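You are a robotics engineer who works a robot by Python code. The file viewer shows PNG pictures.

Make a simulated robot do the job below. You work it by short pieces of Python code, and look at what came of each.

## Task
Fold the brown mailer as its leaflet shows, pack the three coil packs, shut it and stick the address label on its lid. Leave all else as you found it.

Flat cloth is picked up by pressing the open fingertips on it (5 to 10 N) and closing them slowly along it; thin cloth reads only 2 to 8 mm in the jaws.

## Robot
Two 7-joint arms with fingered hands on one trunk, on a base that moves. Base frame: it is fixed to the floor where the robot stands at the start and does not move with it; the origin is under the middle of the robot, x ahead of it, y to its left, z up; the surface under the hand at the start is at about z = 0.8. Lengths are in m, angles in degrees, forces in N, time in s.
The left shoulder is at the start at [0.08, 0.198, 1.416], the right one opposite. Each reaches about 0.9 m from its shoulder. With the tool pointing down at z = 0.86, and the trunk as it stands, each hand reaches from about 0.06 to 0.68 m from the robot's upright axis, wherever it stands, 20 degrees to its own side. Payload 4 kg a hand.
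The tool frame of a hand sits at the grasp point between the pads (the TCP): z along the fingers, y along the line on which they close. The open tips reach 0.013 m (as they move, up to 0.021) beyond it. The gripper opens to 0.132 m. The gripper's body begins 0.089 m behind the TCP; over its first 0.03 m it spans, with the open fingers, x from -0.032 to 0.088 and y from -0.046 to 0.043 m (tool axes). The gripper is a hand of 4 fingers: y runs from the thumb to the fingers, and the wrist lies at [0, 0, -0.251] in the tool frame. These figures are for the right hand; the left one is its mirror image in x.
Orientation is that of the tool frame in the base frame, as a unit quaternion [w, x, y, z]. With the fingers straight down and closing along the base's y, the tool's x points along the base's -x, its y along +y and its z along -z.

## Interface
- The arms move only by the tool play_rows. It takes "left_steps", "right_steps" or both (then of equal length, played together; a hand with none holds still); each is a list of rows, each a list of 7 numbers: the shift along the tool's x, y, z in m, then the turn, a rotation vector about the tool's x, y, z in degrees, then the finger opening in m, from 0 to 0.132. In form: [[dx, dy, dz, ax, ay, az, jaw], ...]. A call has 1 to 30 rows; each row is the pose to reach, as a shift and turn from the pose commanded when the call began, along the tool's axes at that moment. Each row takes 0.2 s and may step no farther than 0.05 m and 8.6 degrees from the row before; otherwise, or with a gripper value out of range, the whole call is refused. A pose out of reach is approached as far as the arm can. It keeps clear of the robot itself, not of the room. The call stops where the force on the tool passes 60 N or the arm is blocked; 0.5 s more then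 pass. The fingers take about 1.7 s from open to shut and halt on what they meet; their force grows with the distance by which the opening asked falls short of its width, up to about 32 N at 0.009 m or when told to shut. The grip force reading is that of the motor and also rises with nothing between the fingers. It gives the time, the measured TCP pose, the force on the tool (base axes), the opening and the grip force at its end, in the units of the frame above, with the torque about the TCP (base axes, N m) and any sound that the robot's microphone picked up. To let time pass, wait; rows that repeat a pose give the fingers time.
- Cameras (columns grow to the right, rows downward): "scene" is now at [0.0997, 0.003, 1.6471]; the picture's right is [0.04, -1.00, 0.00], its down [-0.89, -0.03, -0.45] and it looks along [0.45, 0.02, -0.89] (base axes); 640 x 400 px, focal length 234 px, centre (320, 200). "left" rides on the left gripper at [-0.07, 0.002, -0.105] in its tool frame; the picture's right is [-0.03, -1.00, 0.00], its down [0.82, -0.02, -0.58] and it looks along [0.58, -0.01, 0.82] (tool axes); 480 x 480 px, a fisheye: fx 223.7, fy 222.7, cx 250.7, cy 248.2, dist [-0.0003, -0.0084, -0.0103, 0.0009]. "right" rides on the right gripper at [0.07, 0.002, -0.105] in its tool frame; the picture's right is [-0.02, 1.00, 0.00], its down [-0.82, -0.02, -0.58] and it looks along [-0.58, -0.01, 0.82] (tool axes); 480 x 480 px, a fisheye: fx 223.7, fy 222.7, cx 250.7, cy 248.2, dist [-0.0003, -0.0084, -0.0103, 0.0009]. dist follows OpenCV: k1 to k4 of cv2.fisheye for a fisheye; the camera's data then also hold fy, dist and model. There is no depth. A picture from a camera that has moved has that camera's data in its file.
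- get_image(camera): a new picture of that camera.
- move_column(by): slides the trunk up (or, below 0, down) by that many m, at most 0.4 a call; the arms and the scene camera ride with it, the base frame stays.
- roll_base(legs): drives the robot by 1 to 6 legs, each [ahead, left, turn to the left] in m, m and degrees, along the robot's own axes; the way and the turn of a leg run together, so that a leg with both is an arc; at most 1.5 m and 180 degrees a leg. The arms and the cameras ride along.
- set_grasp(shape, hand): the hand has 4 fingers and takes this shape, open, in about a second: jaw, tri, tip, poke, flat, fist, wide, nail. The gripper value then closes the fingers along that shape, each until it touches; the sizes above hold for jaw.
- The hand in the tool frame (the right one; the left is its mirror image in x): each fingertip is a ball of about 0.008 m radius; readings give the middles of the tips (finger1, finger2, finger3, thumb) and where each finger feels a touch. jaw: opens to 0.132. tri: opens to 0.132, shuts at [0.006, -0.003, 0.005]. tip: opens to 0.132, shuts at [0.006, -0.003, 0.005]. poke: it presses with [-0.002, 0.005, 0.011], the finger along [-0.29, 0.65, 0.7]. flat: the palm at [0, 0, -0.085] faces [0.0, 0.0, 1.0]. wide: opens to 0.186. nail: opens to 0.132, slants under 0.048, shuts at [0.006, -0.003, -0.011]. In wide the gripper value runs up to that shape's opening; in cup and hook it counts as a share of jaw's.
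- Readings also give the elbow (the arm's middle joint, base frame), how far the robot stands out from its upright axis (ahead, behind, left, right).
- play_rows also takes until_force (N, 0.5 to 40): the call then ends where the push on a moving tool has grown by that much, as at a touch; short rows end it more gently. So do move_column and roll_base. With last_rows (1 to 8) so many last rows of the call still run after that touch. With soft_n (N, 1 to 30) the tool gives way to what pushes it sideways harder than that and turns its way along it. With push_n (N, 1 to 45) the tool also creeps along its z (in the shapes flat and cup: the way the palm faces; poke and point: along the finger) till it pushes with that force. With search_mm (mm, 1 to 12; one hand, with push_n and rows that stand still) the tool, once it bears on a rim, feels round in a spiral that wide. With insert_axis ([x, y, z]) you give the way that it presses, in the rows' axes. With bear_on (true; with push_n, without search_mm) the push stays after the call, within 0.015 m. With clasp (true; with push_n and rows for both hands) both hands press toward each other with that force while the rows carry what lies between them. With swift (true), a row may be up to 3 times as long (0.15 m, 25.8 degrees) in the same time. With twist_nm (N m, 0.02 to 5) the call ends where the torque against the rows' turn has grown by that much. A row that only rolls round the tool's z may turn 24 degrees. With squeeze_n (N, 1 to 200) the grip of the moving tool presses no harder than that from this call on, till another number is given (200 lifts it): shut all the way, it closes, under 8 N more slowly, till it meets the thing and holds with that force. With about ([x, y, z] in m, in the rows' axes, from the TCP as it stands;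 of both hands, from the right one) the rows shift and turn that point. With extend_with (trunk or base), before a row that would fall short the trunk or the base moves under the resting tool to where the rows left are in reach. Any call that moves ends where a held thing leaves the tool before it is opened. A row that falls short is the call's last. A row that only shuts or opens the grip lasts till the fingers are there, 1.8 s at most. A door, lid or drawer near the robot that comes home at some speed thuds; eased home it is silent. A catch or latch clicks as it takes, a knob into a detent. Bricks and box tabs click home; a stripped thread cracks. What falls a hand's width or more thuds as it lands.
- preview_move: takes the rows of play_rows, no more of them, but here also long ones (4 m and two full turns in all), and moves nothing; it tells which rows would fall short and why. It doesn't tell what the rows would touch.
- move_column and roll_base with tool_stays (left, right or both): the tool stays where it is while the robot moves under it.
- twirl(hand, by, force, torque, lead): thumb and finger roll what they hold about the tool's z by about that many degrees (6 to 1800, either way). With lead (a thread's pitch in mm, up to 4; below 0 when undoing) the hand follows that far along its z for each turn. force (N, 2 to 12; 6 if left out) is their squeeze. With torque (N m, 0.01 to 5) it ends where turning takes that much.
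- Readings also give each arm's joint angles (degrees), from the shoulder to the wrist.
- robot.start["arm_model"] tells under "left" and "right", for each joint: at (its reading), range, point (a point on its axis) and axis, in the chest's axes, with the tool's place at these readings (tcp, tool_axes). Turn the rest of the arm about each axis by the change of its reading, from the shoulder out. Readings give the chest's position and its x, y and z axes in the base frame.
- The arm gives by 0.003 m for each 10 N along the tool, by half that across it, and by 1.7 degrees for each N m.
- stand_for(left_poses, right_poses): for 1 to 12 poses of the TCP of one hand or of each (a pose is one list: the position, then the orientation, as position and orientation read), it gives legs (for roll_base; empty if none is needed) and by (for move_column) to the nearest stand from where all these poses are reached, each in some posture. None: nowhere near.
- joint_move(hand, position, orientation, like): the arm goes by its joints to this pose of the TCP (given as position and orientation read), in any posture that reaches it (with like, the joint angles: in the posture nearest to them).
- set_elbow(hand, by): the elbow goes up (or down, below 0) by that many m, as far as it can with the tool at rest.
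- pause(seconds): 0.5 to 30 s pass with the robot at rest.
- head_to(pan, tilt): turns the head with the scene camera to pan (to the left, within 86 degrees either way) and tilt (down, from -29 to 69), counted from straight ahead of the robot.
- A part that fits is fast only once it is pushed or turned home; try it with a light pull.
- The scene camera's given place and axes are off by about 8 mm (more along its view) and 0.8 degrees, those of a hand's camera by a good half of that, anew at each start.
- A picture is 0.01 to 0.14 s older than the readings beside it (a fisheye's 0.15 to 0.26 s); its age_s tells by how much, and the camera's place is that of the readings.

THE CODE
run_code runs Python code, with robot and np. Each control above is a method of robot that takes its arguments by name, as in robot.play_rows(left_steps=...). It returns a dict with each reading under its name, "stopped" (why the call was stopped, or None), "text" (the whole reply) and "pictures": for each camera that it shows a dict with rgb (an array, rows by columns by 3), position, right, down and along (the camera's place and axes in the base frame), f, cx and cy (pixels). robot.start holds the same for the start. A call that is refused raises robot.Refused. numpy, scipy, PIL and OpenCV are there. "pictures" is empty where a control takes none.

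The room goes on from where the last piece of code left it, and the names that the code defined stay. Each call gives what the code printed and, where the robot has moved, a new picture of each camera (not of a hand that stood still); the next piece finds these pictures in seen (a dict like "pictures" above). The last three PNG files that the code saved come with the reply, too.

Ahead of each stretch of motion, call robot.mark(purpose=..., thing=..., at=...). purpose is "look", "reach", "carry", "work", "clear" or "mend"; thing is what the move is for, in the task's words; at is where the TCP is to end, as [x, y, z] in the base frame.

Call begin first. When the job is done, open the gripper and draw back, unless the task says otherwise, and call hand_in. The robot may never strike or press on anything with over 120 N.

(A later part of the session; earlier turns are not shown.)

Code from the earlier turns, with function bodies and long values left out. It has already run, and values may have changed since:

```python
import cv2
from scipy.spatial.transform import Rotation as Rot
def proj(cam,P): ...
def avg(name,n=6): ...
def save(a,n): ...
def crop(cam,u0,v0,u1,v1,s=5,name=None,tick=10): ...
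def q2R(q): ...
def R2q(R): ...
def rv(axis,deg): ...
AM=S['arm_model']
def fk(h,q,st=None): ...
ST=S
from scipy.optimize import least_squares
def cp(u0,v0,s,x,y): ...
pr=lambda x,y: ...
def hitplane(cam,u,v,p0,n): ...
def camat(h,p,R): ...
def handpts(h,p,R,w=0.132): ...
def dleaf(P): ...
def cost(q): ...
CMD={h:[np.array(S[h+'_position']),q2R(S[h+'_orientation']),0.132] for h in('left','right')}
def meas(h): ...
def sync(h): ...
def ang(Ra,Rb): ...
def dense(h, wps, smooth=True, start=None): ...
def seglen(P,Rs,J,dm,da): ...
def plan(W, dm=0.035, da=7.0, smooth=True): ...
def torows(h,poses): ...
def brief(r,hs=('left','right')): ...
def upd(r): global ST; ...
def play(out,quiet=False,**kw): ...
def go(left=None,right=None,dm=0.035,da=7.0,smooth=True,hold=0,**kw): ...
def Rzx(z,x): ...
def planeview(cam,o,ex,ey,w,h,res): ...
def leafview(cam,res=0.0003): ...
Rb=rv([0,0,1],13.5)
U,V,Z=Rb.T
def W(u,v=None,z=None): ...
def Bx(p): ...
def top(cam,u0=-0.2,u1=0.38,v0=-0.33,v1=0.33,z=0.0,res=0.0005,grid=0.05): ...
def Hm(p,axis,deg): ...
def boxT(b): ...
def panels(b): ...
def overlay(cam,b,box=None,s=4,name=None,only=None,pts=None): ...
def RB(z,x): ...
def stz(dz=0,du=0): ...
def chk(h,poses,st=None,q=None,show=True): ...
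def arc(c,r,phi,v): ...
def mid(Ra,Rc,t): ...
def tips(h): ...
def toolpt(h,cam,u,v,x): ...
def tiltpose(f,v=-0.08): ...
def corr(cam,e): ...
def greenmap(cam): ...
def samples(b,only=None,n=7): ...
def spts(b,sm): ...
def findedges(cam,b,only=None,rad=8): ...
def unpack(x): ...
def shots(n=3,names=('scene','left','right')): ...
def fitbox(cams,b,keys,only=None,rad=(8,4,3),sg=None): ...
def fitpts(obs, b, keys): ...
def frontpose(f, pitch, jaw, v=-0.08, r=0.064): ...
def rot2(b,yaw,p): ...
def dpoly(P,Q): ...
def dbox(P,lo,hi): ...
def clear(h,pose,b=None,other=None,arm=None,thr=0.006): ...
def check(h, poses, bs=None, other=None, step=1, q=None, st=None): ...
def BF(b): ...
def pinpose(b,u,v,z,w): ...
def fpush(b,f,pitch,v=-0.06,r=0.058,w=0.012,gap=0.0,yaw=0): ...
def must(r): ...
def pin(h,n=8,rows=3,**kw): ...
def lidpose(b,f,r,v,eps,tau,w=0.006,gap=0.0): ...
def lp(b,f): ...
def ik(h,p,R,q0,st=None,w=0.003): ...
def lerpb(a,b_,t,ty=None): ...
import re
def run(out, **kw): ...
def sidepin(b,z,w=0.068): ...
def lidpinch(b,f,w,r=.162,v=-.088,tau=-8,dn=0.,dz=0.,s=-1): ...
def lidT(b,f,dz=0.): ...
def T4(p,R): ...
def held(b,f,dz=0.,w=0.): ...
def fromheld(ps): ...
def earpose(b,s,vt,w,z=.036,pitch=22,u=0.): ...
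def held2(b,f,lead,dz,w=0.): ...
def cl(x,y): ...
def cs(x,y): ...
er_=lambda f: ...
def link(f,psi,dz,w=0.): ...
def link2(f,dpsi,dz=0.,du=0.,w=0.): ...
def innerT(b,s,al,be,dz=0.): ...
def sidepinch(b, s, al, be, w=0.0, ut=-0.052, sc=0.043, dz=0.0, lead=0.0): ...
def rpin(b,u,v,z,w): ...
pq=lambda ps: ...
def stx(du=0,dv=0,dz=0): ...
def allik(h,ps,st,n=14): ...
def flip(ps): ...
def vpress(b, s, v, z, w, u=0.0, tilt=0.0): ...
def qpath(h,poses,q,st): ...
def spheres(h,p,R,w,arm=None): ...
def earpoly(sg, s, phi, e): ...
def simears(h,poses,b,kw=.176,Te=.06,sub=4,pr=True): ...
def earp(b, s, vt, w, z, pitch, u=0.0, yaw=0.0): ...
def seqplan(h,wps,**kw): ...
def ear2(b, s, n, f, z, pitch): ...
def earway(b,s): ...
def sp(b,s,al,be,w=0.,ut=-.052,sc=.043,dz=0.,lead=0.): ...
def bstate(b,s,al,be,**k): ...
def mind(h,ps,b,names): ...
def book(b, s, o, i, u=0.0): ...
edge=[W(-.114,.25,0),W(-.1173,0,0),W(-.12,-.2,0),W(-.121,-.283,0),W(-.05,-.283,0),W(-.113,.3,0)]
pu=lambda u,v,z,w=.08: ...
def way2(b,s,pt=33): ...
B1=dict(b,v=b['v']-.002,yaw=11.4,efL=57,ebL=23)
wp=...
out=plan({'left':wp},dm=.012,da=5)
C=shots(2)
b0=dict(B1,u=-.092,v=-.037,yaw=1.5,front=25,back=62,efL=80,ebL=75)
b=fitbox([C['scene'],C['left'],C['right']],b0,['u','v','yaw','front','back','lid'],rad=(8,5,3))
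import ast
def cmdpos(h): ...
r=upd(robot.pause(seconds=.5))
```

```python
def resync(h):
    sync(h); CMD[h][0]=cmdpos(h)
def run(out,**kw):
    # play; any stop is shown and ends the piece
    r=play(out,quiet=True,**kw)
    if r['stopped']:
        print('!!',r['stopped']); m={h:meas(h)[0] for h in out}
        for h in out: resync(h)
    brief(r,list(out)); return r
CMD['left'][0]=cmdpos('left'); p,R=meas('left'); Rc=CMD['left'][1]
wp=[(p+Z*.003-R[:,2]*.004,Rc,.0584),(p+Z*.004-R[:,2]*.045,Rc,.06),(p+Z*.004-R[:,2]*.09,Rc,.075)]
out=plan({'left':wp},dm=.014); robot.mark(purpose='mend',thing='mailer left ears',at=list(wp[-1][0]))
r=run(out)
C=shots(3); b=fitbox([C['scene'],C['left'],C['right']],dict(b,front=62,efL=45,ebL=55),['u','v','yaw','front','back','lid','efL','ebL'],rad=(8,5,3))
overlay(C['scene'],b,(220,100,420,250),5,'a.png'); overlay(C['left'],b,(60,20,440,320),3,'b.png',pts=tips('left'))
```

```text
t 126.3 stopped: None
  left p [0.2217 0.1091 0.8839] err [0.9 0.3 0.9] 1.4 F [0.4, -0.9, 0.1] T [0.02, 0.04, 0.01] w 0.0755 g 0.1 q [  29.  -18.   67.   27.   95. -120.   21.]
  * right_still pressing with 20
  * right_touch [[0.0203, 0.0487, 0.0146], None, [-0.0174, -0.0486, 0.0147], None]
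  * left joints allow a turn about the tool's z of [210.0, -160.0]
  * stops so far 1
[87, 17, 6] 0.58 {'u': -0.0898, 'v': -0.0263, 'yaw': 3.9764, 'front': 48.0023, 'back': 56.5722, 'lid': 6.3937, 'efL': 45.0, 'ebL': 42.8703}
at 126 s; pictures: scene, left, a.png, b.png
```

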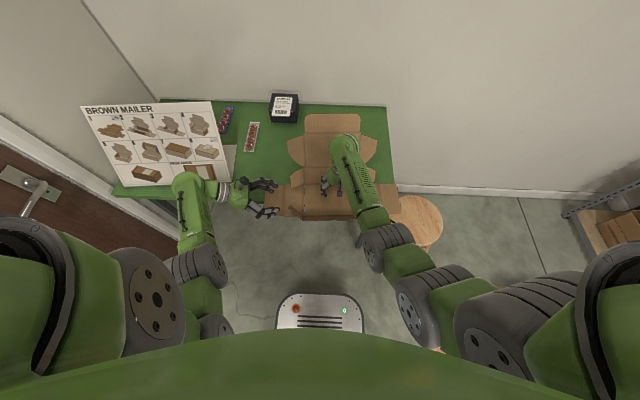

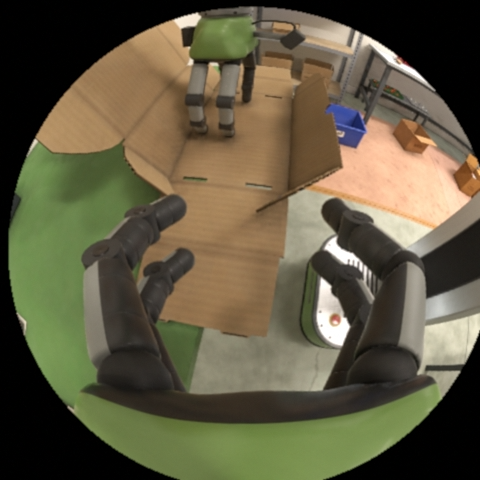

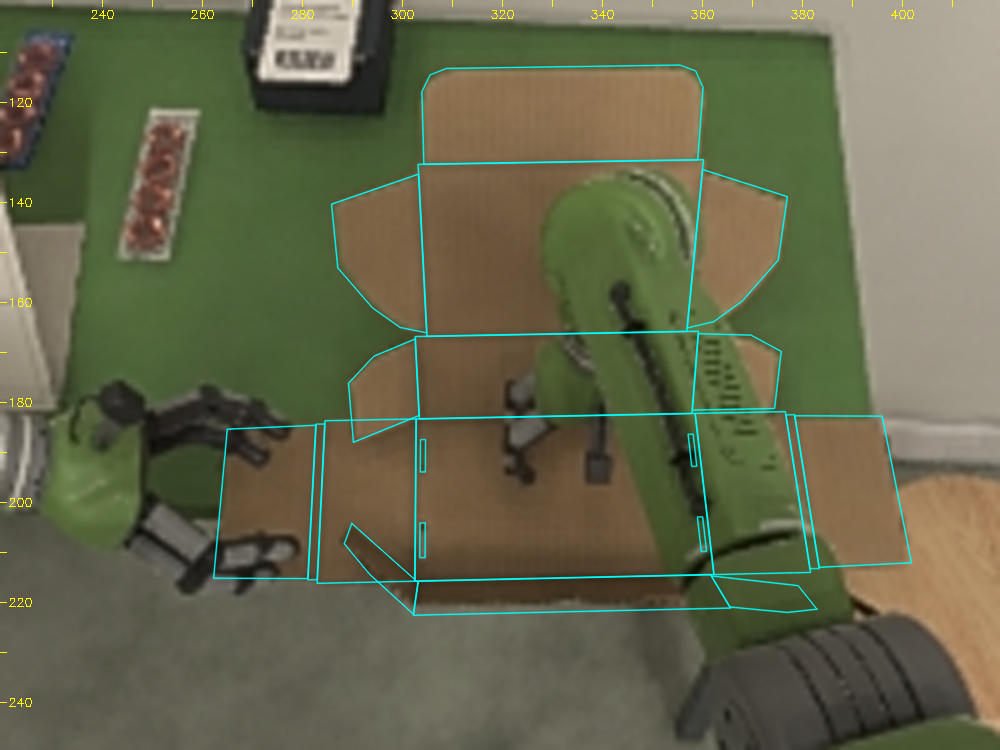

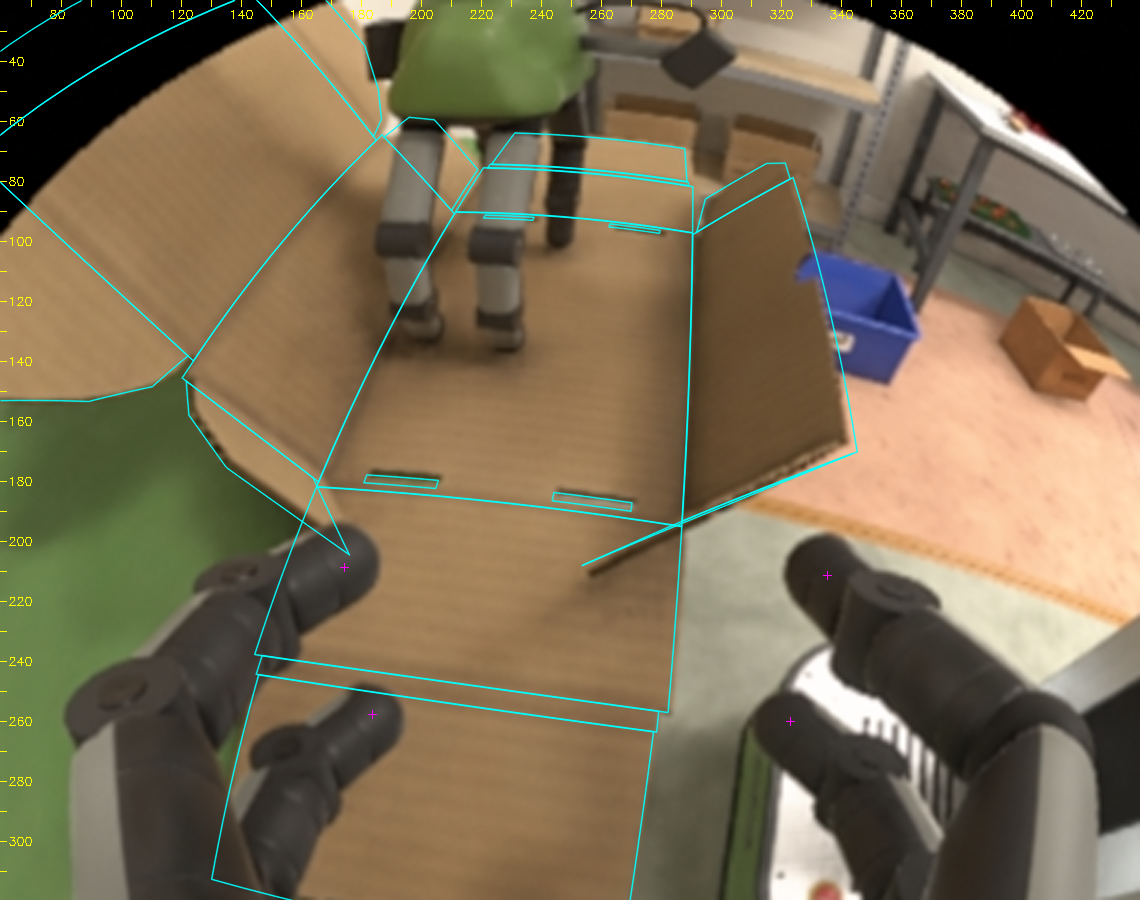

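```python
obs=[(C['left'],'front',2,341.5,166.5),(C['left'],'efL',1,256.5,211),(C['left'],'back',2,122,145),(C['left'],'ebL',2,136,175),(C['left'],'slotL0',3,244,185),(C['left'],'slotL0',2,271,189),(C['left'],'slotL1',3,206,180),(C['left'],'slotL1',2,182,177.5),(C['left'],'oL',1,283,257),(C['scene'],'front',2,303,220.5),(C['scene'],'iL',1,262.5,215),(C['scene'],'iR',1,401.5,212),(C['scene'],'dL',4,286,140.5),(C['scene'],'dR',4,377,139)]
P=panels(b); print([proj(o[0],P[o[1]][o[2]]).round().tolist() for o in obs])
obs[4],obs[5]=(C['left'],'slotL0',2,244,185),(C['left'],'slotL0',3,271,189); obs[6],obs[7]=(C['left'],'slotL1',3,206,180),(C['left'],'slotL1',2,182,177.5)
BS=fitpts(obs,b,['u','v','yaw','front','back','lid','efL','ebL'])
def camear(b,s,al):
    n='L' if s>0 else 'R'; o={}
    for k,sg,wl in(('ef',-1,'front'),('eb',1,'back')):
        e=b[k+n]
        while e<135:
            Q=earpoly(sg,1,b[wl],e); Q=np.concatenate([np.linspace(Q[i],Q[(i+1)%5],8) for i in range(5)]); Q=Q[np.abs(Q[:,0])<.07]
            a=np.radians(al); dn=-(Q[:,1]-.1115)*np.sin(a)+(Q[:,2]-.002)*np.cos(a)
            if dn[Q[:,1]>.1].min(initial=1)>.001: break
            e+=1
        o[k+n]=e
    return dict(b,**o)
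print('      ',[b_ for b_ in range(10,140,10)])
for al in range(0,101,10):
    bc=camear(BS,1,al)
    print(al,round(bc['efL']),round(bc['ebL']),[(int(1000*min(.02,mind('left',sp(bc,1,al,be,sc=.045,ut=-.051),bstate(bc,1,al,be),['front','oL','base']))),int(1000*min(.02,mind('left',sp(bc,1,al,be,sc=.045,ut=-.051),bstate(bc,1,al,be),['efL'])))) for be in range(10,140,10)])
```

```text
[[345.0, 170.0], [253.0, 208.0], [120.0, 145.0], [135.0, 175.0], [270.0, 190.0], [243.0, 186.0], [205.0, 182.0], [181.0, 180.0], [282.0, 257.0], [302.0, 222.0], [262.0, 215.0], [402.0, 212.0], [286.0, 140.0], [377.0, 139.0]]
[ 2.1 -0.5 -1.7  1.  -0.4 -0.9 -0.2 -0.2  0.5  0.1 -0.3 -0.4 -0.2  1.  -0.2  1.6  0.2 -1.9 -0.4  1.   0.1  0.3  0.7  0.1  0.2 -0.1  0.4 -0.1] {'u': -0.0905, 'v': -0.0282, 'yaw': 4.019, 'front': 51.6206, 'back': 56.7159, 'lid': 6.1405, 'efL': 40.938, 'ebL': 41.6852}
       [10, 20, 30, 40, 50, 60, 70, 80, 90, 100, 110, 120, 130]
0 41 42 [(20, 20), (20, 20), (20, 20), (20, 20), (20, 20), (20, 19), (20, 15), (20, 4), (19, -4), (15, -11), (9, -10), (0, -11), (-5, -10)]
10 41 42 [(20, 20), (20, 20), (20, 20), (20, 17), (20, 13), (20, 9), (20, 5), (20, 0), (19, -7), (9, -10), (0, -10), (-5, -12), (-9, -9)]
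20 41 42 [(20, 20), (20, 18), (20, 12), (20, 5), (20, 0), (20, -1), (20, -5), (19, -6), (14, -8), (2, -8), (-7, -10), (-9, -9), (-9, -9)]
30 41 44 [(20, 15), (20, 9), (20, 3), (20, -1), (20, -7), (20, -11), (14, -12), (10, -11), (7, -10), (0, -11), (-8, -9), (-8, -10), (-8, -8)]
40 51 55 [(20, 14), (20, 8), (20, 3), (20, -1), (20, -5), (12, -9), (5, -10), (1, -12), (0, -11), (-2, -10), (-10, -9), (-10, -11), (-6, -9)]
50 61 63 [(20, 13), (20, 8), (20, 4), (20, 0), (15, -3), (7, -4), (0, -5), (-6, -11), (-9, -10), (-6, -11), (-12, -11), (-12, -10), (-7, -9)]
60 69 71 [(20, 12), (20, 8), (20, 5), (20, 2), (13, 0), (6, 0), (-1, 0), (-7, -3), (-11, -6), (-9, -8), (-10, -10), (-9, -11), (-10, -11)]
70 76 78 [(20, 11), (20, 9), (20, 7), (18, 6), (11, 6), (3, 6), (-3, 7), (-8, 4), (-12, 1), (-12, -2), (-12, -8), (-8, -11), (-11, -10)]
80 83 84 [(20, 12), (20, 11), (20, 11), (14, 11), (6, 11), (-1, 11), (-7, 11), (-10, 12), (-11, 9), (-10, 4), (-11, -2), (-11, -8), (-8, -10)]
90 89 90 [(20, 14), (20, 14), (15, 14), (7, 15), (0, 16), (-6, 17), (-10, 18), (-10, 19), (-10, 16), (-11, 10), (-10, 2), (-8, -4), (-8, -9)]
100 101 102 [(20, 14), (13, 14), (5, 14), (-1, 15), (-7, 16), (-11, 17), (-11, 18), (-11, 20), (-10, 20), (-11, 15), (-7, 7), (-9, 0), (-11, -6)]
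at 126 s; pictures: none, as the robot has not moved
```

```python
def jcheck(h,q1,b,w=.05,n=10,other=None,q0=None):
    q0=np.array(ST[h+'_joint angles']) if q0 is None else q0; os_=None
    if other:
        oh='left' if h=='right' else 'right'; os_=spheres(oh,*meas(oh),CMD[oh][2],fk(oh,ST[oh+'_joint angles'])[2])
    for t in np.linspace(0,1,n+1):
        q=q0+(q1-q0)*t; p,R,arm=fk(h,q); print(round(t,1),Bx(p).round(3),'wrist',Bx(arm[6]).round(2),(Rb.T@R[:,2]).round(2),clear(h,(p,R,w),b,os_,arm,thr=.03))
def pitchd(ps,a,dz=0.,du=0.): return (ps[0]+Z*dz+U*du,rv(V,a)@ps[1],ps[2])
def spx(b,s,al,be,w=0.,ut=-.051,lead=0.,dz=0.): return sp(b,s,al,be,w,ut,.045,dz,lead)
pre=pitchd(spx(BS,1,0,0,.05,-.10,20),12,.005)
q1,e=ik('left',pre[0],pre[1],np.array([24,-26,12,56,-30,50,150.])); print(q1.round(),e)
jcheck('left',q1,BS,.075)
AB=[(8,14),(3,60),(1,100),(10,55),(35,25),(70,30),(92,35),(44,35)]
_=check('left',[spx(BS,1,0,0,.05,lead=20)]+[spx(BS,1,a,b_) for a,b_ in AB],None,q=q1)
```

```text
[-14. -48.  33.  64.  23.  38. 125.] 0.019185928078195226
0.0 [-0.15   0.177  0.083] wrist [-0.18  0.33  0.18] [ 0.15 -0.83 -0.54] []
0.1 [-0.136  0.153  0.049] wrist [-0.18  0.29  0.15] [ 0.24 -0.78 -0.57] ['table/tip 13', 'efL/dist -5', 'oL/tip 19', 'sL/tip 15', 'iL/tip 10']
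0.2 [-0.127  0.137  0.012] wrist [-0.19  0.27  0.12] [ 0.34 -0.71 -0.62] ['table/mid -20', 'base/tip 24', 'front/tip 26', 'efL/mid -9', 'ebL/tip 29', 'oL/tip -7', 'sL/tip -7', 'iL/mid -12']
0.3 [-0.124  0.131 -0.024] wrist [-0.2   0.24  0.1 ] [ 0.42 -0.61 -0.67] ['table/mid -20', 'base/tip 0', 'front/dist 10', 'efL/prox -10', 'oL/mid -9', 'sL/prox 22', 'iL/prox -8']
0.4 [-0.126  0.134 -0.054] wrist [-0.22  0.22  0.07] [ 0.51 -0.49 -0.71] ['table/dist -8', 'base/mid 5', 'front/mid 12', 'efL/prox -6', 'oL/mid -9', 'sL/prox 11', 'iL/prox -11']
0.5 [-0.132  0.143 -0.074] wrist [-0.24  0.21  0.06] [ 0.6  -0.35 -0.72] ['table/mid -3', 'base/mid 18', 'front/mid 23', 'efL/prox 14', 'oL/prox -13', 'sL/prox -3', 'iL/palm -5']
0.6 [-0.142  0.156 -0.083] wrist [-0.27  0.2   0.04] [ 0.69 -0.22 -0.69] ['table/mid 3', 'efL/prox 27', 'oL/prox -8', 'sL/prox -8', 'iL/prox -3']
0.7 [-0.154  0.17  -0.079] wrist [-0.29  0.19  0.03] [ 0.77 -0.11 -0.63] ['table/dist 6', 'oL/prox -6', 'sL/prox -5', 'iL/prox -4']
0.8 [-0.169  0.183 -0.062] wrist [-0.32  0.19  0.03] [ 0.86 -0.01 -0.52] ['table/tip 13', 'oL/mid -2', 'sL/mid -9', 'iL/mid -11']
0.9 [-0.188  0.193 -0.032] wrist [-0.36  0.19  0.04] [ 0.93  0.05 -0.37] ['oL/dist -7', 'sL/dist -6', 'iL/dist -3']
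1.0 [-0.212  0.2    0.006] wrist [-0.39  0.19  0.04] [ 0.98  0.07 -0.21] []
0 l [-0.163  0.203  0.001]  [ -7 -27  19  52   0  56 135] []
1 l [-0.163  0.199  0.03 ]  [ -9 -34  23  59   6  50 131] []
2 l [-0.161  0.178  0.049]  [-19 -39  30  60  21  51  78] []
3 l [-0.159  0.147  0.052]  [-31 -38  33  57  33  58  27] []
4 l [-0.161  0.175  0.059]  [-20 -39  27  66  24  49  73] []
5 l [-0.16   0.165  0.087]  [-24 -43  31  71  33  48  70] []
6 l [-0.155  0.097  0.12 ]  [-45 -46  44  67  53  63   5] []
7 l [-0.152  0.047  0.116]  [-54 -38  42  62  56  72 -29] []
8 l [-0.159  0.143  0.102]  [-32 -42  28  77  45  51  38] []
at 126 s; pictures: none, as the robot has not moved
```

```python
def inplane(h,u,v,z,pitch,roll,w):
    # tool in the arm's vertical plane, pitched down; roll 0 = camera on top, + = camera outward
    s=1 if h=='left' else -1; p=W(u,v,z); sh=fk(h,ST[h+'_joint angles'])[2][0]; d=(p-sh)*[1,1,0]; d/=np.linalg.norm(d); a=np.radians(pitch)
    zt=d*np.cos(a)-Z*np.sin(a); up=d*np.sin(a)+Z*np.cos(a); return (p,rv(zt,-s*roll)@Rzx(zt,-s*up),w)
resync('left')
pre=pitchd(spx(BS,1,0,0,.05,-.095,20),8,.003)
wp=[inplane('left',-.21,.205,.10,62,15,.06),inplane('left',-.225,.205,.06,42,35,.055),inplane('left',-.222,.203,.02,22,55,.05),pre]
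out=plan({'left':wp},dm=.03,da=8); print(len(out['left']))
_=check('left',out['left'],BS,step=2)
pinch=[spx(BS,1,0,0,.05,lead=20)]+[spx(BS,1,a,b_) for a,b_ in AB]
print(robot.preview_move(left_steps=torows('left',out['left']))['text'])
print(robot.preview_move(left_steps=torows('left',out['left']+pinch[:-1]))['text'])
```

```text
22
0 l [-0.151  0.182  0.088]  [  30  -22   58   48   95 -120   32] []
2 l [-0.163  0.188  0.093]  [  31  -27   45   74   90 -115   47] []
4 l [-0.174  0.193  0.097]  [  30  -33   40   90   80 -106   59] []
6 l [-0.185  0.198  0.099]  [ 26 -40  39 100  66 -96  71] []
8 l [-0.195  0.201  0.1  ]  [ 18 -46  40 106  50 -87  90] []
10 l [-0.205  0.204  0.1  ]  [  7 -49  42 109  33 -86 115] []
12 l [-0.214  0.206  0.096]  [  2 -51  39 111  24 -79 131] []
14 l [-0.224  0.205  0.069]  [  2 -56  32 110  15 -49 131] []
16 l [-0.225  0.204  0.045]  [  3 -56  28 101  13 -22 129] []
18 l [-0.223  0.203  0.023] e0.1 [  1 -51  23  90  -1   5 142] []
20 l [-0.214  0.201  0.009]  [ -7 -45  23  74  13  30 130] []
21 l [-0.207  0.2    0.004]  [-13 -40  21  67  18  43 127] []
every row is in reach
left fingertips at the last pose, as now bent (base frame): [[0.148, 0.148, 0.768], [0.157, 0.115, 0.755], [0.178, 0.089, 0.839], [0.169, 0.121, 0.851]]
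every row is in reach
left fingertips at the last pose, as now bent (base frame): [[0.243, 0.006, 0.958], [0.238, 0.027, 0.929], [0.259, -0.042, 0.875], [0.266, -0.062, 0.904]]
at 126 s; pictures: scene
```

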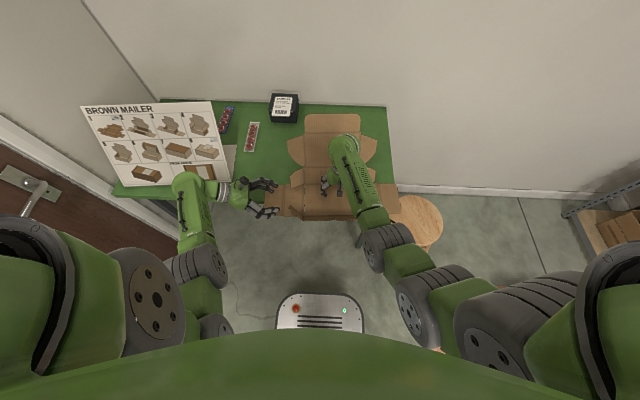

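```python
wp2=[inplane('left',-.215,.205,.085,50,22,.06),inplane('left',-.224,.204,.045,34,42,.055),inplane('left',-.22,.203,.018,20,57,.05),pre]
o2=plan({'left':wp2},dm=.03,da=8); t=robot.preview_move(left_steps=torows('left',o2['left']+pinch[:-1]))['text']; print(len(o2['left']),t[:300])
if 'fall short' not in t: out=o2
print([clear('left',ps,BS,thr=.012) for ps in out['left']])
robot.mark(purpose='reach',thing='mailer left side wall',at=list(pre[0])); r=run(out)
C=shots(3)
overlay(C['scene'],BS,(220,120,420,270),5,'a.png'); overlay(C['left'],BS,None,2,'b.png',pts=list(tips('left'))+edge);
```

```text
21 left hand would fall short: row 9, 10, 11, 12, 13, 14, 15, 16, 17, 18, 19, 20, 21, 22, 23, 24, 25, 26, 27, 28, 29 (row 9: the arm would meet the robot's body; short by 0.006 m and 10.0 degrees; another posture of the arm reaches the last pose; with extend_with the robot looks for a place from which 
[[], [], [], [], [], [], [], [], [], [], [], [], [], [], [], [], [], [], [], [], [], []]
!! stopped in row 6 (right hand): the arm was blocked (hand on something outside); the commanded pose is now the measured one
t 129.9 stopped: stopped in row 6 (right hand): the arm was blocked (hand on something outside); the commanded pose is now the measured one
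  left p [0.1992 0.118  0.8954] err [ 0.9  0.3 -0.5] 0.0 F [-0.5, 0.2, -0.6] T [0.04, -0.03, 0.02] w 0.0686 g 0.1 q [  31.  -43.   67.   64.   82. -105.   45.]
  * right_touch [[0.0206, 0.0502, 0.0147], None, None, None]
  * left joints allow a turn about the tool's z of [230.0, 0.0]
  * the left upper arm leant on something, up to 133 N 
  * hardest press of base, trunk or arm so far 132 N
  * stops so far 2
  * stopped in row 6 (right hand) the arm was blocked (hand on something outside); the commanded pose is now the measured one
at 130 s; hardest press of base, trunk or arm so far: 132 N; pictures: scene, left, a.png, b.png
```

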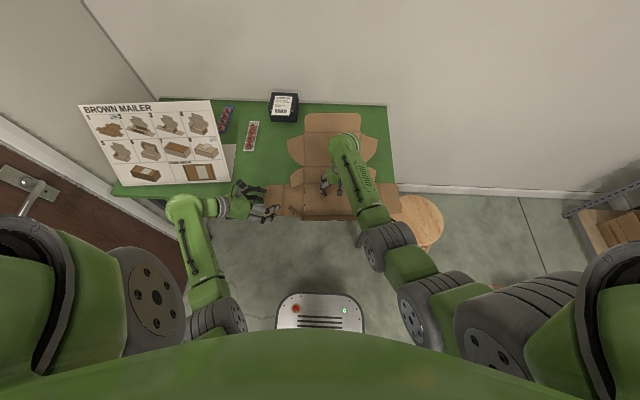

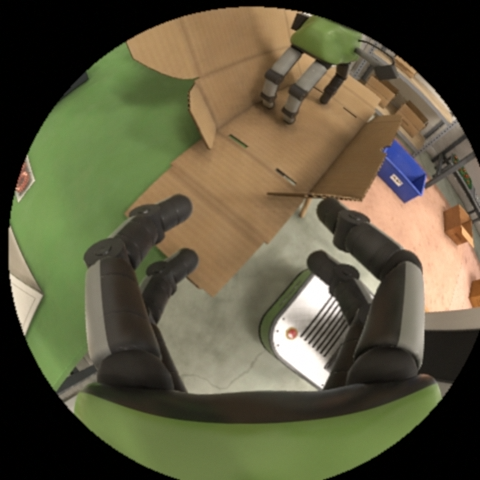

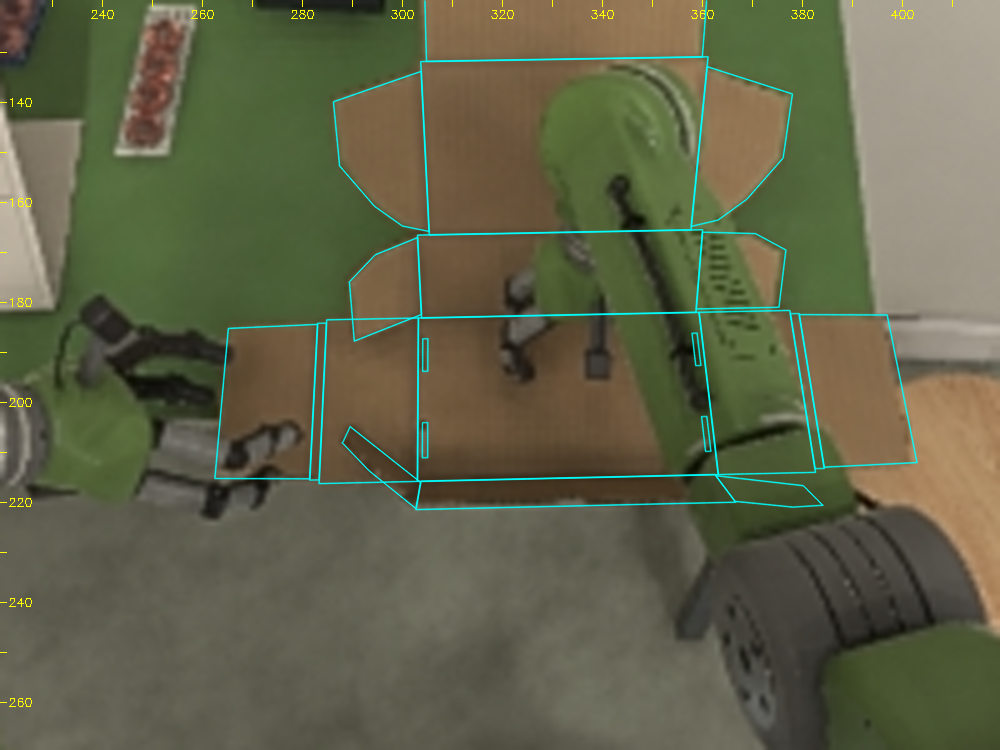

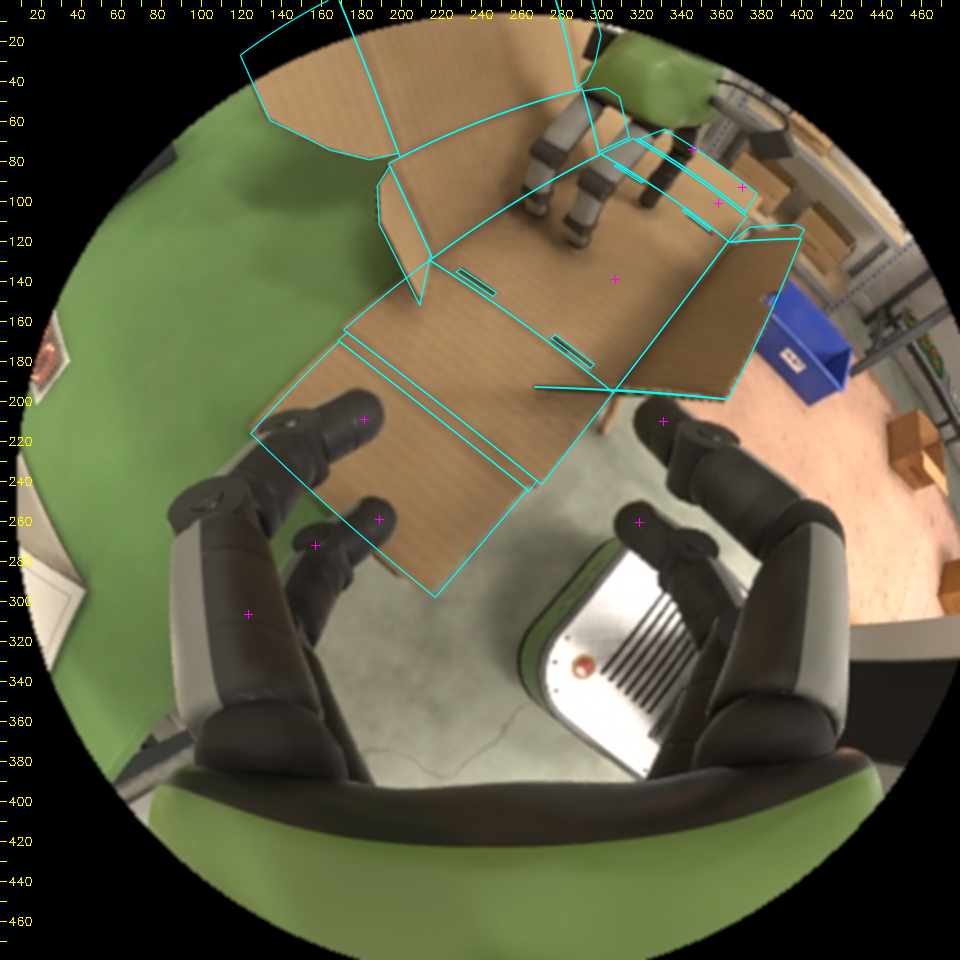

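```python
print(r['text'])
print(Bx(fk('left',ST['left_joint angles'])[2]).round(3), Bx(np.array(ST['chest position'])).round(3))
print(t)
save(cv2.resize(C['scene']['rgb'].astype(np.uint8),None,fx=2,fy=2,interpolation=cv2.INTER_CUBIC),'a.png')
```

```text
t: 129.9
left_position: [0.1992, 0.118, 0.8954]
left_orientation: [0.372, 0.246, 0.875, -0.19]
left_wrist_force: [-0.5, 0.2, -0.6]
left_ft_torque: [0.04, -0.03, 0.02]
left_gripper_width: 0.0686
left_grip_force: 0.1
left_shape: jaw
left_fingertips: [[-0.0168, 0.0415, 0.0057], [0.0178, 0.0416, 0.0048], [0.0179, -0.0418, 0.0053], [-0.0184, -0.0418, 0.0049]]
left_joint angles: [30.8, -42.7, 66.8, 64.3, 82.5, -104.8, 44.9]
left_elbow: [-0.1606, 0.0369, 1.1048]
right_position: [0.3554, -0.0917, 0.817]
right_orientation: [0.003, -0.109, 0.994, 0.003]
right_wrist_force: [-0.3, -1.0, 2.2]
right_ft_torque: [0.09, 0.05, 0.01]
right_gripper_width: 0.0795
right_grip_force: 0.1
right_shape: jaw
right_fingertips: [[0.0177, 0.0481, 0.0051], [-0.0176, 0.0483, 0.0046], [-0.0182, -0.0483, 0.0055], [0.0182, -0.0461, 0.0051]]
right_touch: [[0.0206, 0.0502, 0.0147], -, -, -]
right_joint angles: [-17.6, 13.2, 26.4, 52.1, 36.2, -111.3, -35.0]
right_elbow: [0.0881, -0.2521, 1.0981]
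left joints allow a turn about the tool's z of: [230.0, 0.0]
the left upper arm leant on something, up to 133 N
trunk travel left (down, up): [-0.776, 0.064]
robot x, y, heading: [-0.1808, -0.1695, 13.8]
stands out: [0.599, 0.275, 0.401, 0.282]
chest position: [-0.1793, -0.1656, 1.3655]
chest axes: [[0.9719, 0.2355, -0.0016], [-0.2355, 0.9719, -0.0005], [0.0015, 0.0009, 1.0]]
head pan, tilt: [2.1, 63.1]
hardest press of base, trunk or arm so far: 132 N
stops so far: 2
stopped in row 6 (right hand): the arm was blocked (hand on something outside); the commanded pose is now the measured one
[[-0.522  0.202  0.666]
 [-0.522  0.202  0.566]
 [-0.62   0.143  0.442]
 [-0.533  0.195  0.304]
 [-0.45   0.245  0.265]
 [-0.272  0.352  0.259]
 [-0.243  0.308  0.213]] [-0.6    0.005  0.565]
left hand would fall short: row 9, 10, 11, 12, 13, 14, 15, 16, 17, 18, 19, 20, 21, 22, 23, 24, 25, 26, 27, 28, 29 (row 9: the arm would meet the robot's body; short by 0.006 m and 10.0 degrees; another posture of the arm reaches the last pose; with extend_with the robot looks for a place from which the rows are in reach)
left fingertips at the last pose, as now bent (base frame): [[0.243, 0.006, 0.958], [0.238, 0.027, 0.929], [0.259, -0.042, 0.875], [0.266, -0.062, 0.904]]
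at 130 s; hardest press of base, trunk or arm so far: 132 N; pictures: a.png
```

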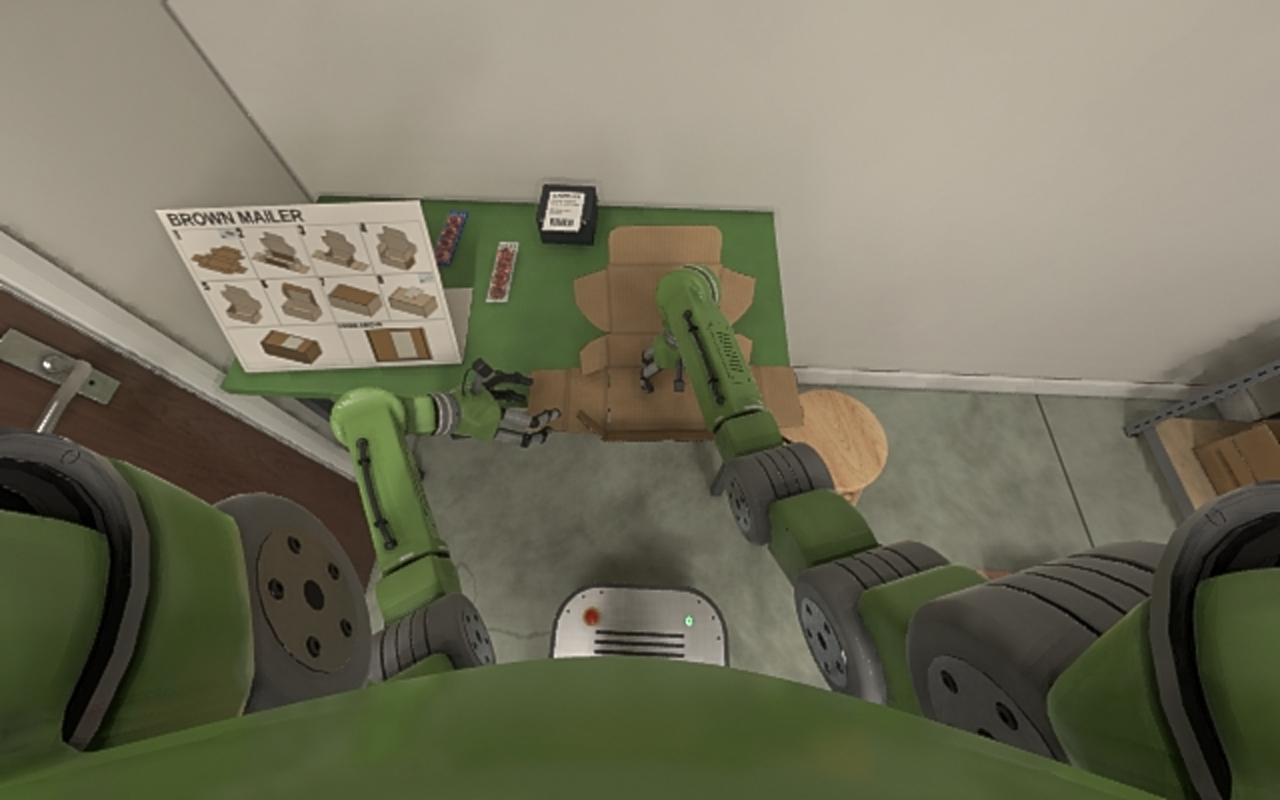

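```python
def elbowinfo(h,poses,q=None,step=1):
    q=np.array(ST[h+'_joint angles']) if q is None else q; c=Bx(np.array(ST['chest position']))
    for i,ps in enumerate(poses):
        q,e=ik(h,ps[0],ps[1],q); A=Bx(fk(h,q)[2])-c
        if i%step==0 or i==len(poses)-1: print(i,q.round().astype(int),'J3',A[2].round(3),'wr',A[5].round(2),'e%.1f'%e if e>.05 else '')
resync('left'); resync('right')
wp=[(W(-.135,.175,.085),mid(CMD['left'][1],inplane('left',-.13,.19,.08,58,15,.06)[1],.5),.06),inplane('left',-.135,.19,.075,60,15,.06),inplane('left',-.19,.195,.06,57,25,.06),inplane('left',-.215,.197,.035,40,42,.055),inplane('left',-.218,.198,.015,20,57,.05),pre]
out=plan({'left':wp},dm=.03,da=8); print(len(out['left']))
elbowinfo('left',out['left'])
print([(i,clear('left',ps,BS,thr=.015)) for i,ps in enumerate(out['left']) if clear('left',ps,BS,thr=.015)])
print(robot.preview_move(left_steps=torows('left',out['left']+pinch[:-1]))['text'])
```

```text
18
0 [ 26 -41  56  77  76 -98  54] J3 [-0.02   0.149 -0.127] wr [ 0.33  0.32 -0.3 ] 
1 [ 22 -39  50  84  68 -91  63] J3 [-0.02   0.158 -0.13 ] wr [ 0.33  0.3  -0.3 ] 
2 [ 17 -38  45  90  60 -85  73] J3 [-0.022  0.167 -0.132] wr [ 0.33  0.27 -0.29] 
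3 [ 12 -39  43  93  51 -81  84] J3 [-0.024  0.175 -0.131] wr [ 0.32  0.25 -0.29] 
4 [  8 -38  42  95  42 -79  96] J3 [-0.026  0.183 -0.131] wr [ 0.32  0.23 -0.28] 
5 [  4 -38  42  96  34 -80 109] J3 [-0.025  0.189 -0.133] wr [ 0.33  0.22 -0.28] 
6 [  0 -37  42  96  28 -83 122] J3 [-0.022  0.196 -0.135] wr [ 0.34  0.2  -0.27] 
7 [ -2 -37  41  97  24 -83 131] J3 [-0.023  0.2   -0.134] wr [ 0.33  0.19 -0.28] 
8 [ -1 -43  37 103  22 -77 134] J3 [-0.037  0.2   -0.122] wr [ 0.29  0.19 -0.29] 
9 [ -1 -48  34 106  19 -67 135] J3 [-0.046  0.198 -0.113] wr [ 0.26  0.2  -0.31] 
10 [  0 -51  31 106  16 -53 135] J3 [-0.053  0.197 -0.105] wr [ 0.23  0.2  -0.33] 
11 [  0 -53  30 104  12 -38 137] J3 [-0.057  0.198 -0.1  ] wr [ 0.2   0.2  -0.36] 
12 [  0 -54  28 100   9 -24 137] J3 [-0.058  0.197 -0.098] wr [ 0.18  0.2  -0.38] 
13 [  1 -52  24  97  17 -11 127] J3 [-0.055  0.195 -0.102] wr [ 0.17  0.2  -0.41] 
14 [  0 -57  35  82 -12   7 152] J3 [-0.063  0.197 -0.092] wr [ 0.15  0.2  -0.44] e0.1
15 [ -2 -53  31  77   2  19 138] J3 [-0.056  0.203 -0.101] wr [ 0.14  0.19 -0.47] 
16 [ -9 -48  28  71  15  32 128] J3 [-0.046  0.217 -0.111] wr [ 0.14  0.19 -0.5 ] 
17 [-16 -43  25  66  21  45 124] J3 [-0.031  0.228 -0.124] wr [ 0.15  0.18 -0.53] 
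[(2, ['efL/dist 12']), (3, ['efL/dist 8']), (4, ['efL/dist 10']), (5, ['efL/dist 13']), (7, ['efL/dist 14']), (8, ['efL/dist 10'])]
every row is in reach
left fingertips at the last pose, as now bent (base frame): [[0.245, 0.003, 0.955], [0.238, 0.024, 0.926], [0.259, -0.04, 0.876], [0.265, -0.061, 0.904]]
at 130 s; hardest press of base, trunk or arm so far: 132 N; pictures: scene
```

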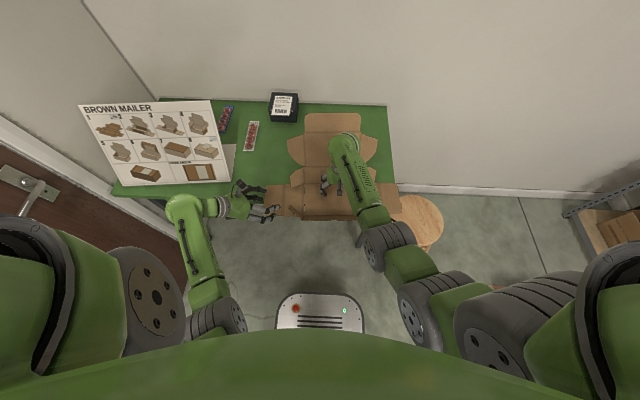

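```python
w1=inplane('left',-.12,.195,.08,60,15,.06)
wp=[(W(-.122,.18,.09),mid(CMD['left'][1],w1[1],.4),.06),w1]
out=plan({'left':wp},dm=.02,da=6); elbowinfo('left',out['left'],step=2)
print([(i,clear('left',ps,BS,thr=.015)) for i,ps in enumerate(out['left']) if clear('left',ps,BS,thr=.015)])
t=robot.preview_move(left_steps=torows('left',out['left']))['text']; print(t)
if 'fall short' not in t:
    robot.mark(purpose='mend',thing='mailer left side wall',at=list(w1[0])); r=run(out)
```

```text
0 [  27  -39   57   75   78 -101   53] J3 [-0.015  0.149 -0.131] wr [ 0.33  0.33 -0.3 ] 
2 [ 20 -33  45  86  68 -92  67] J3 [-0.009  0.165 -0.14 ] wr [ 0.34  0.3  -0.29] 
4 [ 15 -33  41  92  56 -86  81] J3 [-0.011  0.174 -0.141] wr [ 0.34  0.27 -0.29] 
6 [  9 -34  39  96  44 -83  96] J3 [-0.014  0.182 -0.139] wr [ 0.34  0.24 -0.28] 
8 [  4 -33  39  96  34 -83 113] J3 [-0.014  0.191 -0.14 ] wr [ 0.34  0.21 -0.27] 
10 [ -1 -31  40  95  26 -87 131] J3 [-0.01   0.199 -0.143] wr [ 0.35  0.19 -0.27] 
[]
every row is in reach
left fingertips at the last pose, as now bent (base frame): [[0.242, 0.177, 0.879], [0.214, 0.162, 0.861], [0.25, 0.087, 0.872], [0.278, 0.102, 0.89]]
!! stopped in row 2 (left hand): the arm was blocked (arm near the robot's body); the commanded pose is now the measured one
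t 130.7 stopped: stopped in row 2 (left hand): the arm was blocked (arm near the robot's body); the commanded pose is now the measured one
  left p [0.2039 0.1192 0.895 ] err [ 1.4  1.5 -0.6] 0.0 F [-0.4, 0.3, 0.7] T [-0.03, 0.03, 0.02] w 0.0552 g 3.6 q [  30.  -43.   67.   66.   81. -104.   47.]
  * left joints allow a turn about the tool's z of [230.0, 0.0]
  * hardest press of base, trunk or arm so far 132 N
  * stops so far 3
  * stopped in row 2 (left hand) the arm was blocked (arm near the robot's body); the commanded pose is now the measured one
at 131 s; hardest press of base, trunk or arm so far: 132 N; pictures: scene, left
```

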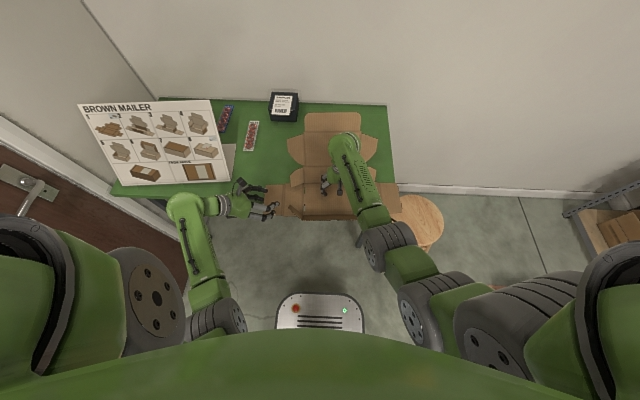

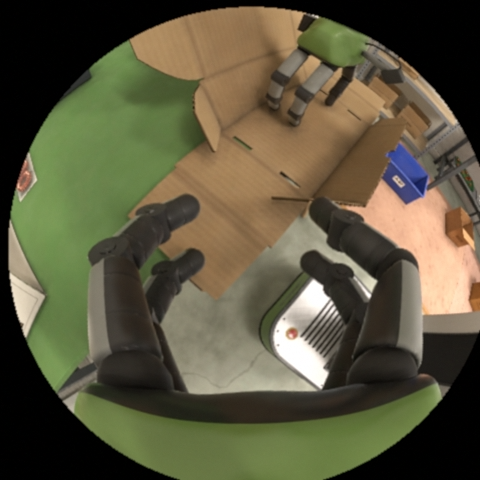

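```python
q1,e=ik('left',w1[0],w1[1],np.array([-1,-22,28,100,26,-87,131.]),w=.003); print(q1.round(),e)
def ikq3(h,ps,q0,q3):
    rg=np.array(AM[h]['range'])
    def f(q):
        a,B,_=fk(h,q); return np.r_[(a-ps[0])*100,Rot.from_matrix(B.T@ps[1]).as_rotvec()*20,.02*(q[2]-q3)]
    s=least_squares(f,np.clip(q0,rg[:,0]+1,rg[:,1]-1),bounds=(rg[:,0],rg[:,1])); return s.x,np.linalg.norm(s.fun[:6])
q1,e=ikq3('left',w1,q1,30); print(q1.round(),e)
jcheck('left',q1,BS,.06,n=6)
q0=np.array(ST['left_joint angles']); c=Bx(np.array(ST['chest position']))
print([(Bx(fk('left',q0+(q1-q0)*t)[2])[2]-c).round(3).tolist() for t in(0,.1,.3,.6,1)])
```

```text
[ -1. -27.  32. 101.  27. -90. 131.] 0.0002783156205115767
[ -1. -26.  30. 102.  27. -91. 131.] 8.401952660098762e-14
0.0 [-0.163  0.191  0.097] wrist [-0.24  0.3   0.22] [ 0.43 -0.62 -0.66] []
0.2 [-0.162  0.188  0.078] wrist [-0.23  0.29  0.21] [ 0.39 -0.54 -0.75] ['efL/tip 24']
0.3 [-0.158  0.188  0.064] wrist [-0.23  0.27  0.21] [ 0.37 -0.44 -0.82] ['efL/dist 17']
0.5 [-0.152  0.191  0.058] wrist [-0.22  0.25  0.22] [ 0.37 -0.33 -0.87] ['efL/dist 18', 'iL/tip 26']
0.7 [-0.143  0.193  0.058] wrist [-0.21  0.23  0.22] [ 0.39 -0.22 -0.89] ['efL/dist 12', 'iL/tip 28']
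0.8 [-0.132  0.195  0.065] wrist [-0.21  0.21  0.23] [ 0.44 -0.11 -0.89] ['efL/dist 15']
1.0 [-0.12   0.195  0.08 ] wrist [-0.21  0.2   0.24] [ 0.5  -0.01 -0.87] []
[[-0.021, 0.14, -0.123], [-0.021, 0.147, -0.126], [-0.018, 0.161, -0.133], [-0.011, 0.179, -0.141], [0.005, 0.198, -0.151]]
at 131 s; hardest press of base, trunk or arm so far: 132 N; pictures: none, as the robot has not moved
```

```python
def jmove(h,ps,q):
    r=upd(robot.joint_move(hand=h,position=[float(x) for x in ps[0]],orientation=[float(x) for x in R2q(ps[1])],like=[float(x) for x in q]))
    CMD[h][0]=ps[0].copy(); CMD[h][1]=ps[1].copy()
    if r['stopped']: resync(h)
    brief(r,[h]); return r
try: r=jmove('left',w1,q1)
except robot.Refused as e: print('refused',e)
```

```text
t 132.2 stopped: stopped (right hand): the arm was blocked; the commanded pose is now the measured one
  left p [0.211  0.1212 0.8591] err [-0.1  0.9 -0.6] 0.0 F [0.1, -0.7, -0.1] T [0.02, 0.0, 0.04] w 0.0533 g 0.0 q [ 17. -43.  67.  68.  57. -93.  78.]
  * the left upper arm leant on something, up to 85 N 
  * hardest press of base, trunk or arm so far 132 N
  * stops so far 4
  * stopped (right hand) the arm was blocked; the commanded pose is now the measured one
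at 132 s; hardest press of base, trunk or arm so far: 132 N; pictures: scene, left
```

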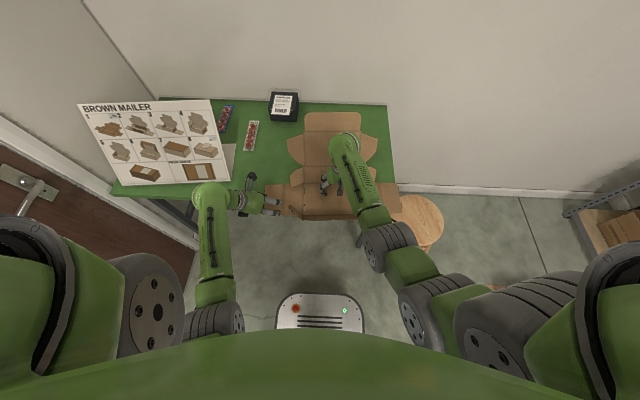

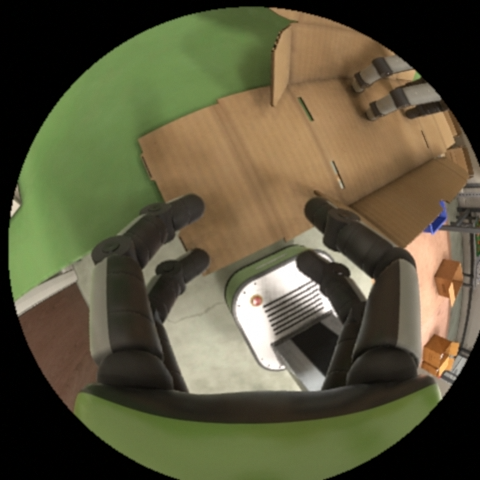

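```python
print(r['text'])
robot.mark(purpose='look',thing='left upper arm',at=list(meas('left')[0]))
r=upd(robot.head_to(pan=86,tilt=40))
c=avg('scene',2); save(cv2.resize(c['rgb'].astype(np.uint8),None,fx=2,fy=2,interpolation=cv2.INTER_CUBIC),'a.png')
A=fk('left',ST['left_joint angles'])[2]; print(Bx(A).round(3),proj(c,A).round(),Bx(np.array(c['position'])))
```

```text
t: 132.2
left_position: [0.211, 0.1212, 0.8591]
left_orientation: [0.239, 0.054, 0.96, -0.136]
left_wrist_force: [0.1, -0.7, -0.1]
left_ft_torque: [0.02, 0.0, 0.04]
left_gripper_width: 0.0533
left_grip_force: 0.0
left_shape: jaw
left_fingertips: [[-0.0179, 0.0355, 0.0061], [0.0186, 0.0359, 0.0051], [0.0184, -0.035, 0.0053], [-0.0182, -0.0349, 0.0061]]
left_joint angles: [17.4, -43.3, 67.1, 67.7, 56.9, -92.9, 77.5]
left_elbow: [-0.1646, 0.0346, 1.1009]
right_position: [0.3536, -0.0916, 0.8186]
right_orientation: [0.004, -0.109, 0.994, 0.001]
right_wrist_force: [0.3, 0.4, -0.2]
right_ft_torque: [0.02, 0.05, -0.01]
right_gripper_width: 0.0789
right_grip_force: 0.0
right_shape: jaw
right_fingertips: [[0.0178, 0.0477, 0.0053], [-0.0176, 0.0483, 0.0046], [-0.0182, -0.0483, 0.0055], [0.0182, -0.0461, 0.0051]]
right_joint angles: [-17.7, 12.0, 28.7, 51.4, 36.4, -111.8, -34.7]
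right_elbow: [0.0872, -0.2536, 1.0909]
the left upper arm leant on something, up to 85 N
trunk travel left (down, up): [-0.772, 0.068]
robot x, y, heading: [-0.1808, -0.1695, 13.8]
stands out: [0.598, 0.275, 0.34, 0.282]
chest position: [-0.18, -0.1667, 1.3624]
chest axes: [[0.9719, 0.2356, -0.0016], [-0.2356, 0.9719, -0.0006], [0.0014, 0.0009, 1.0]]
head pan, tilt: [2.1, 63.1]
hardest press of base, trunk or arm so far: 132 N
stops so far: 4
stopped (right hand): the arm was blocked; the commanded pose is now the measured one
[[-0.523  0.201  0.662]
 [-0.523  0.201  0.562]
 [-0.633  0.166  0.44 ]
 [-0.537  0.197  0.301]
 [-0.443  0.226  0.267]
 [-0.246  0.289  0.273]
 [-0.22   0.262  0.213]] [[363. 271.]
 [352. 324.]
 [263. 399.]
 [332. 390.]
 [377. 371.]
 [458. 329.]
 [465. 351.]] [-0.5645  0.0962  0.8271]
at 134 s; hardest press of base, trunk or arm so far: 132 N; pictures: scene, a.png
```

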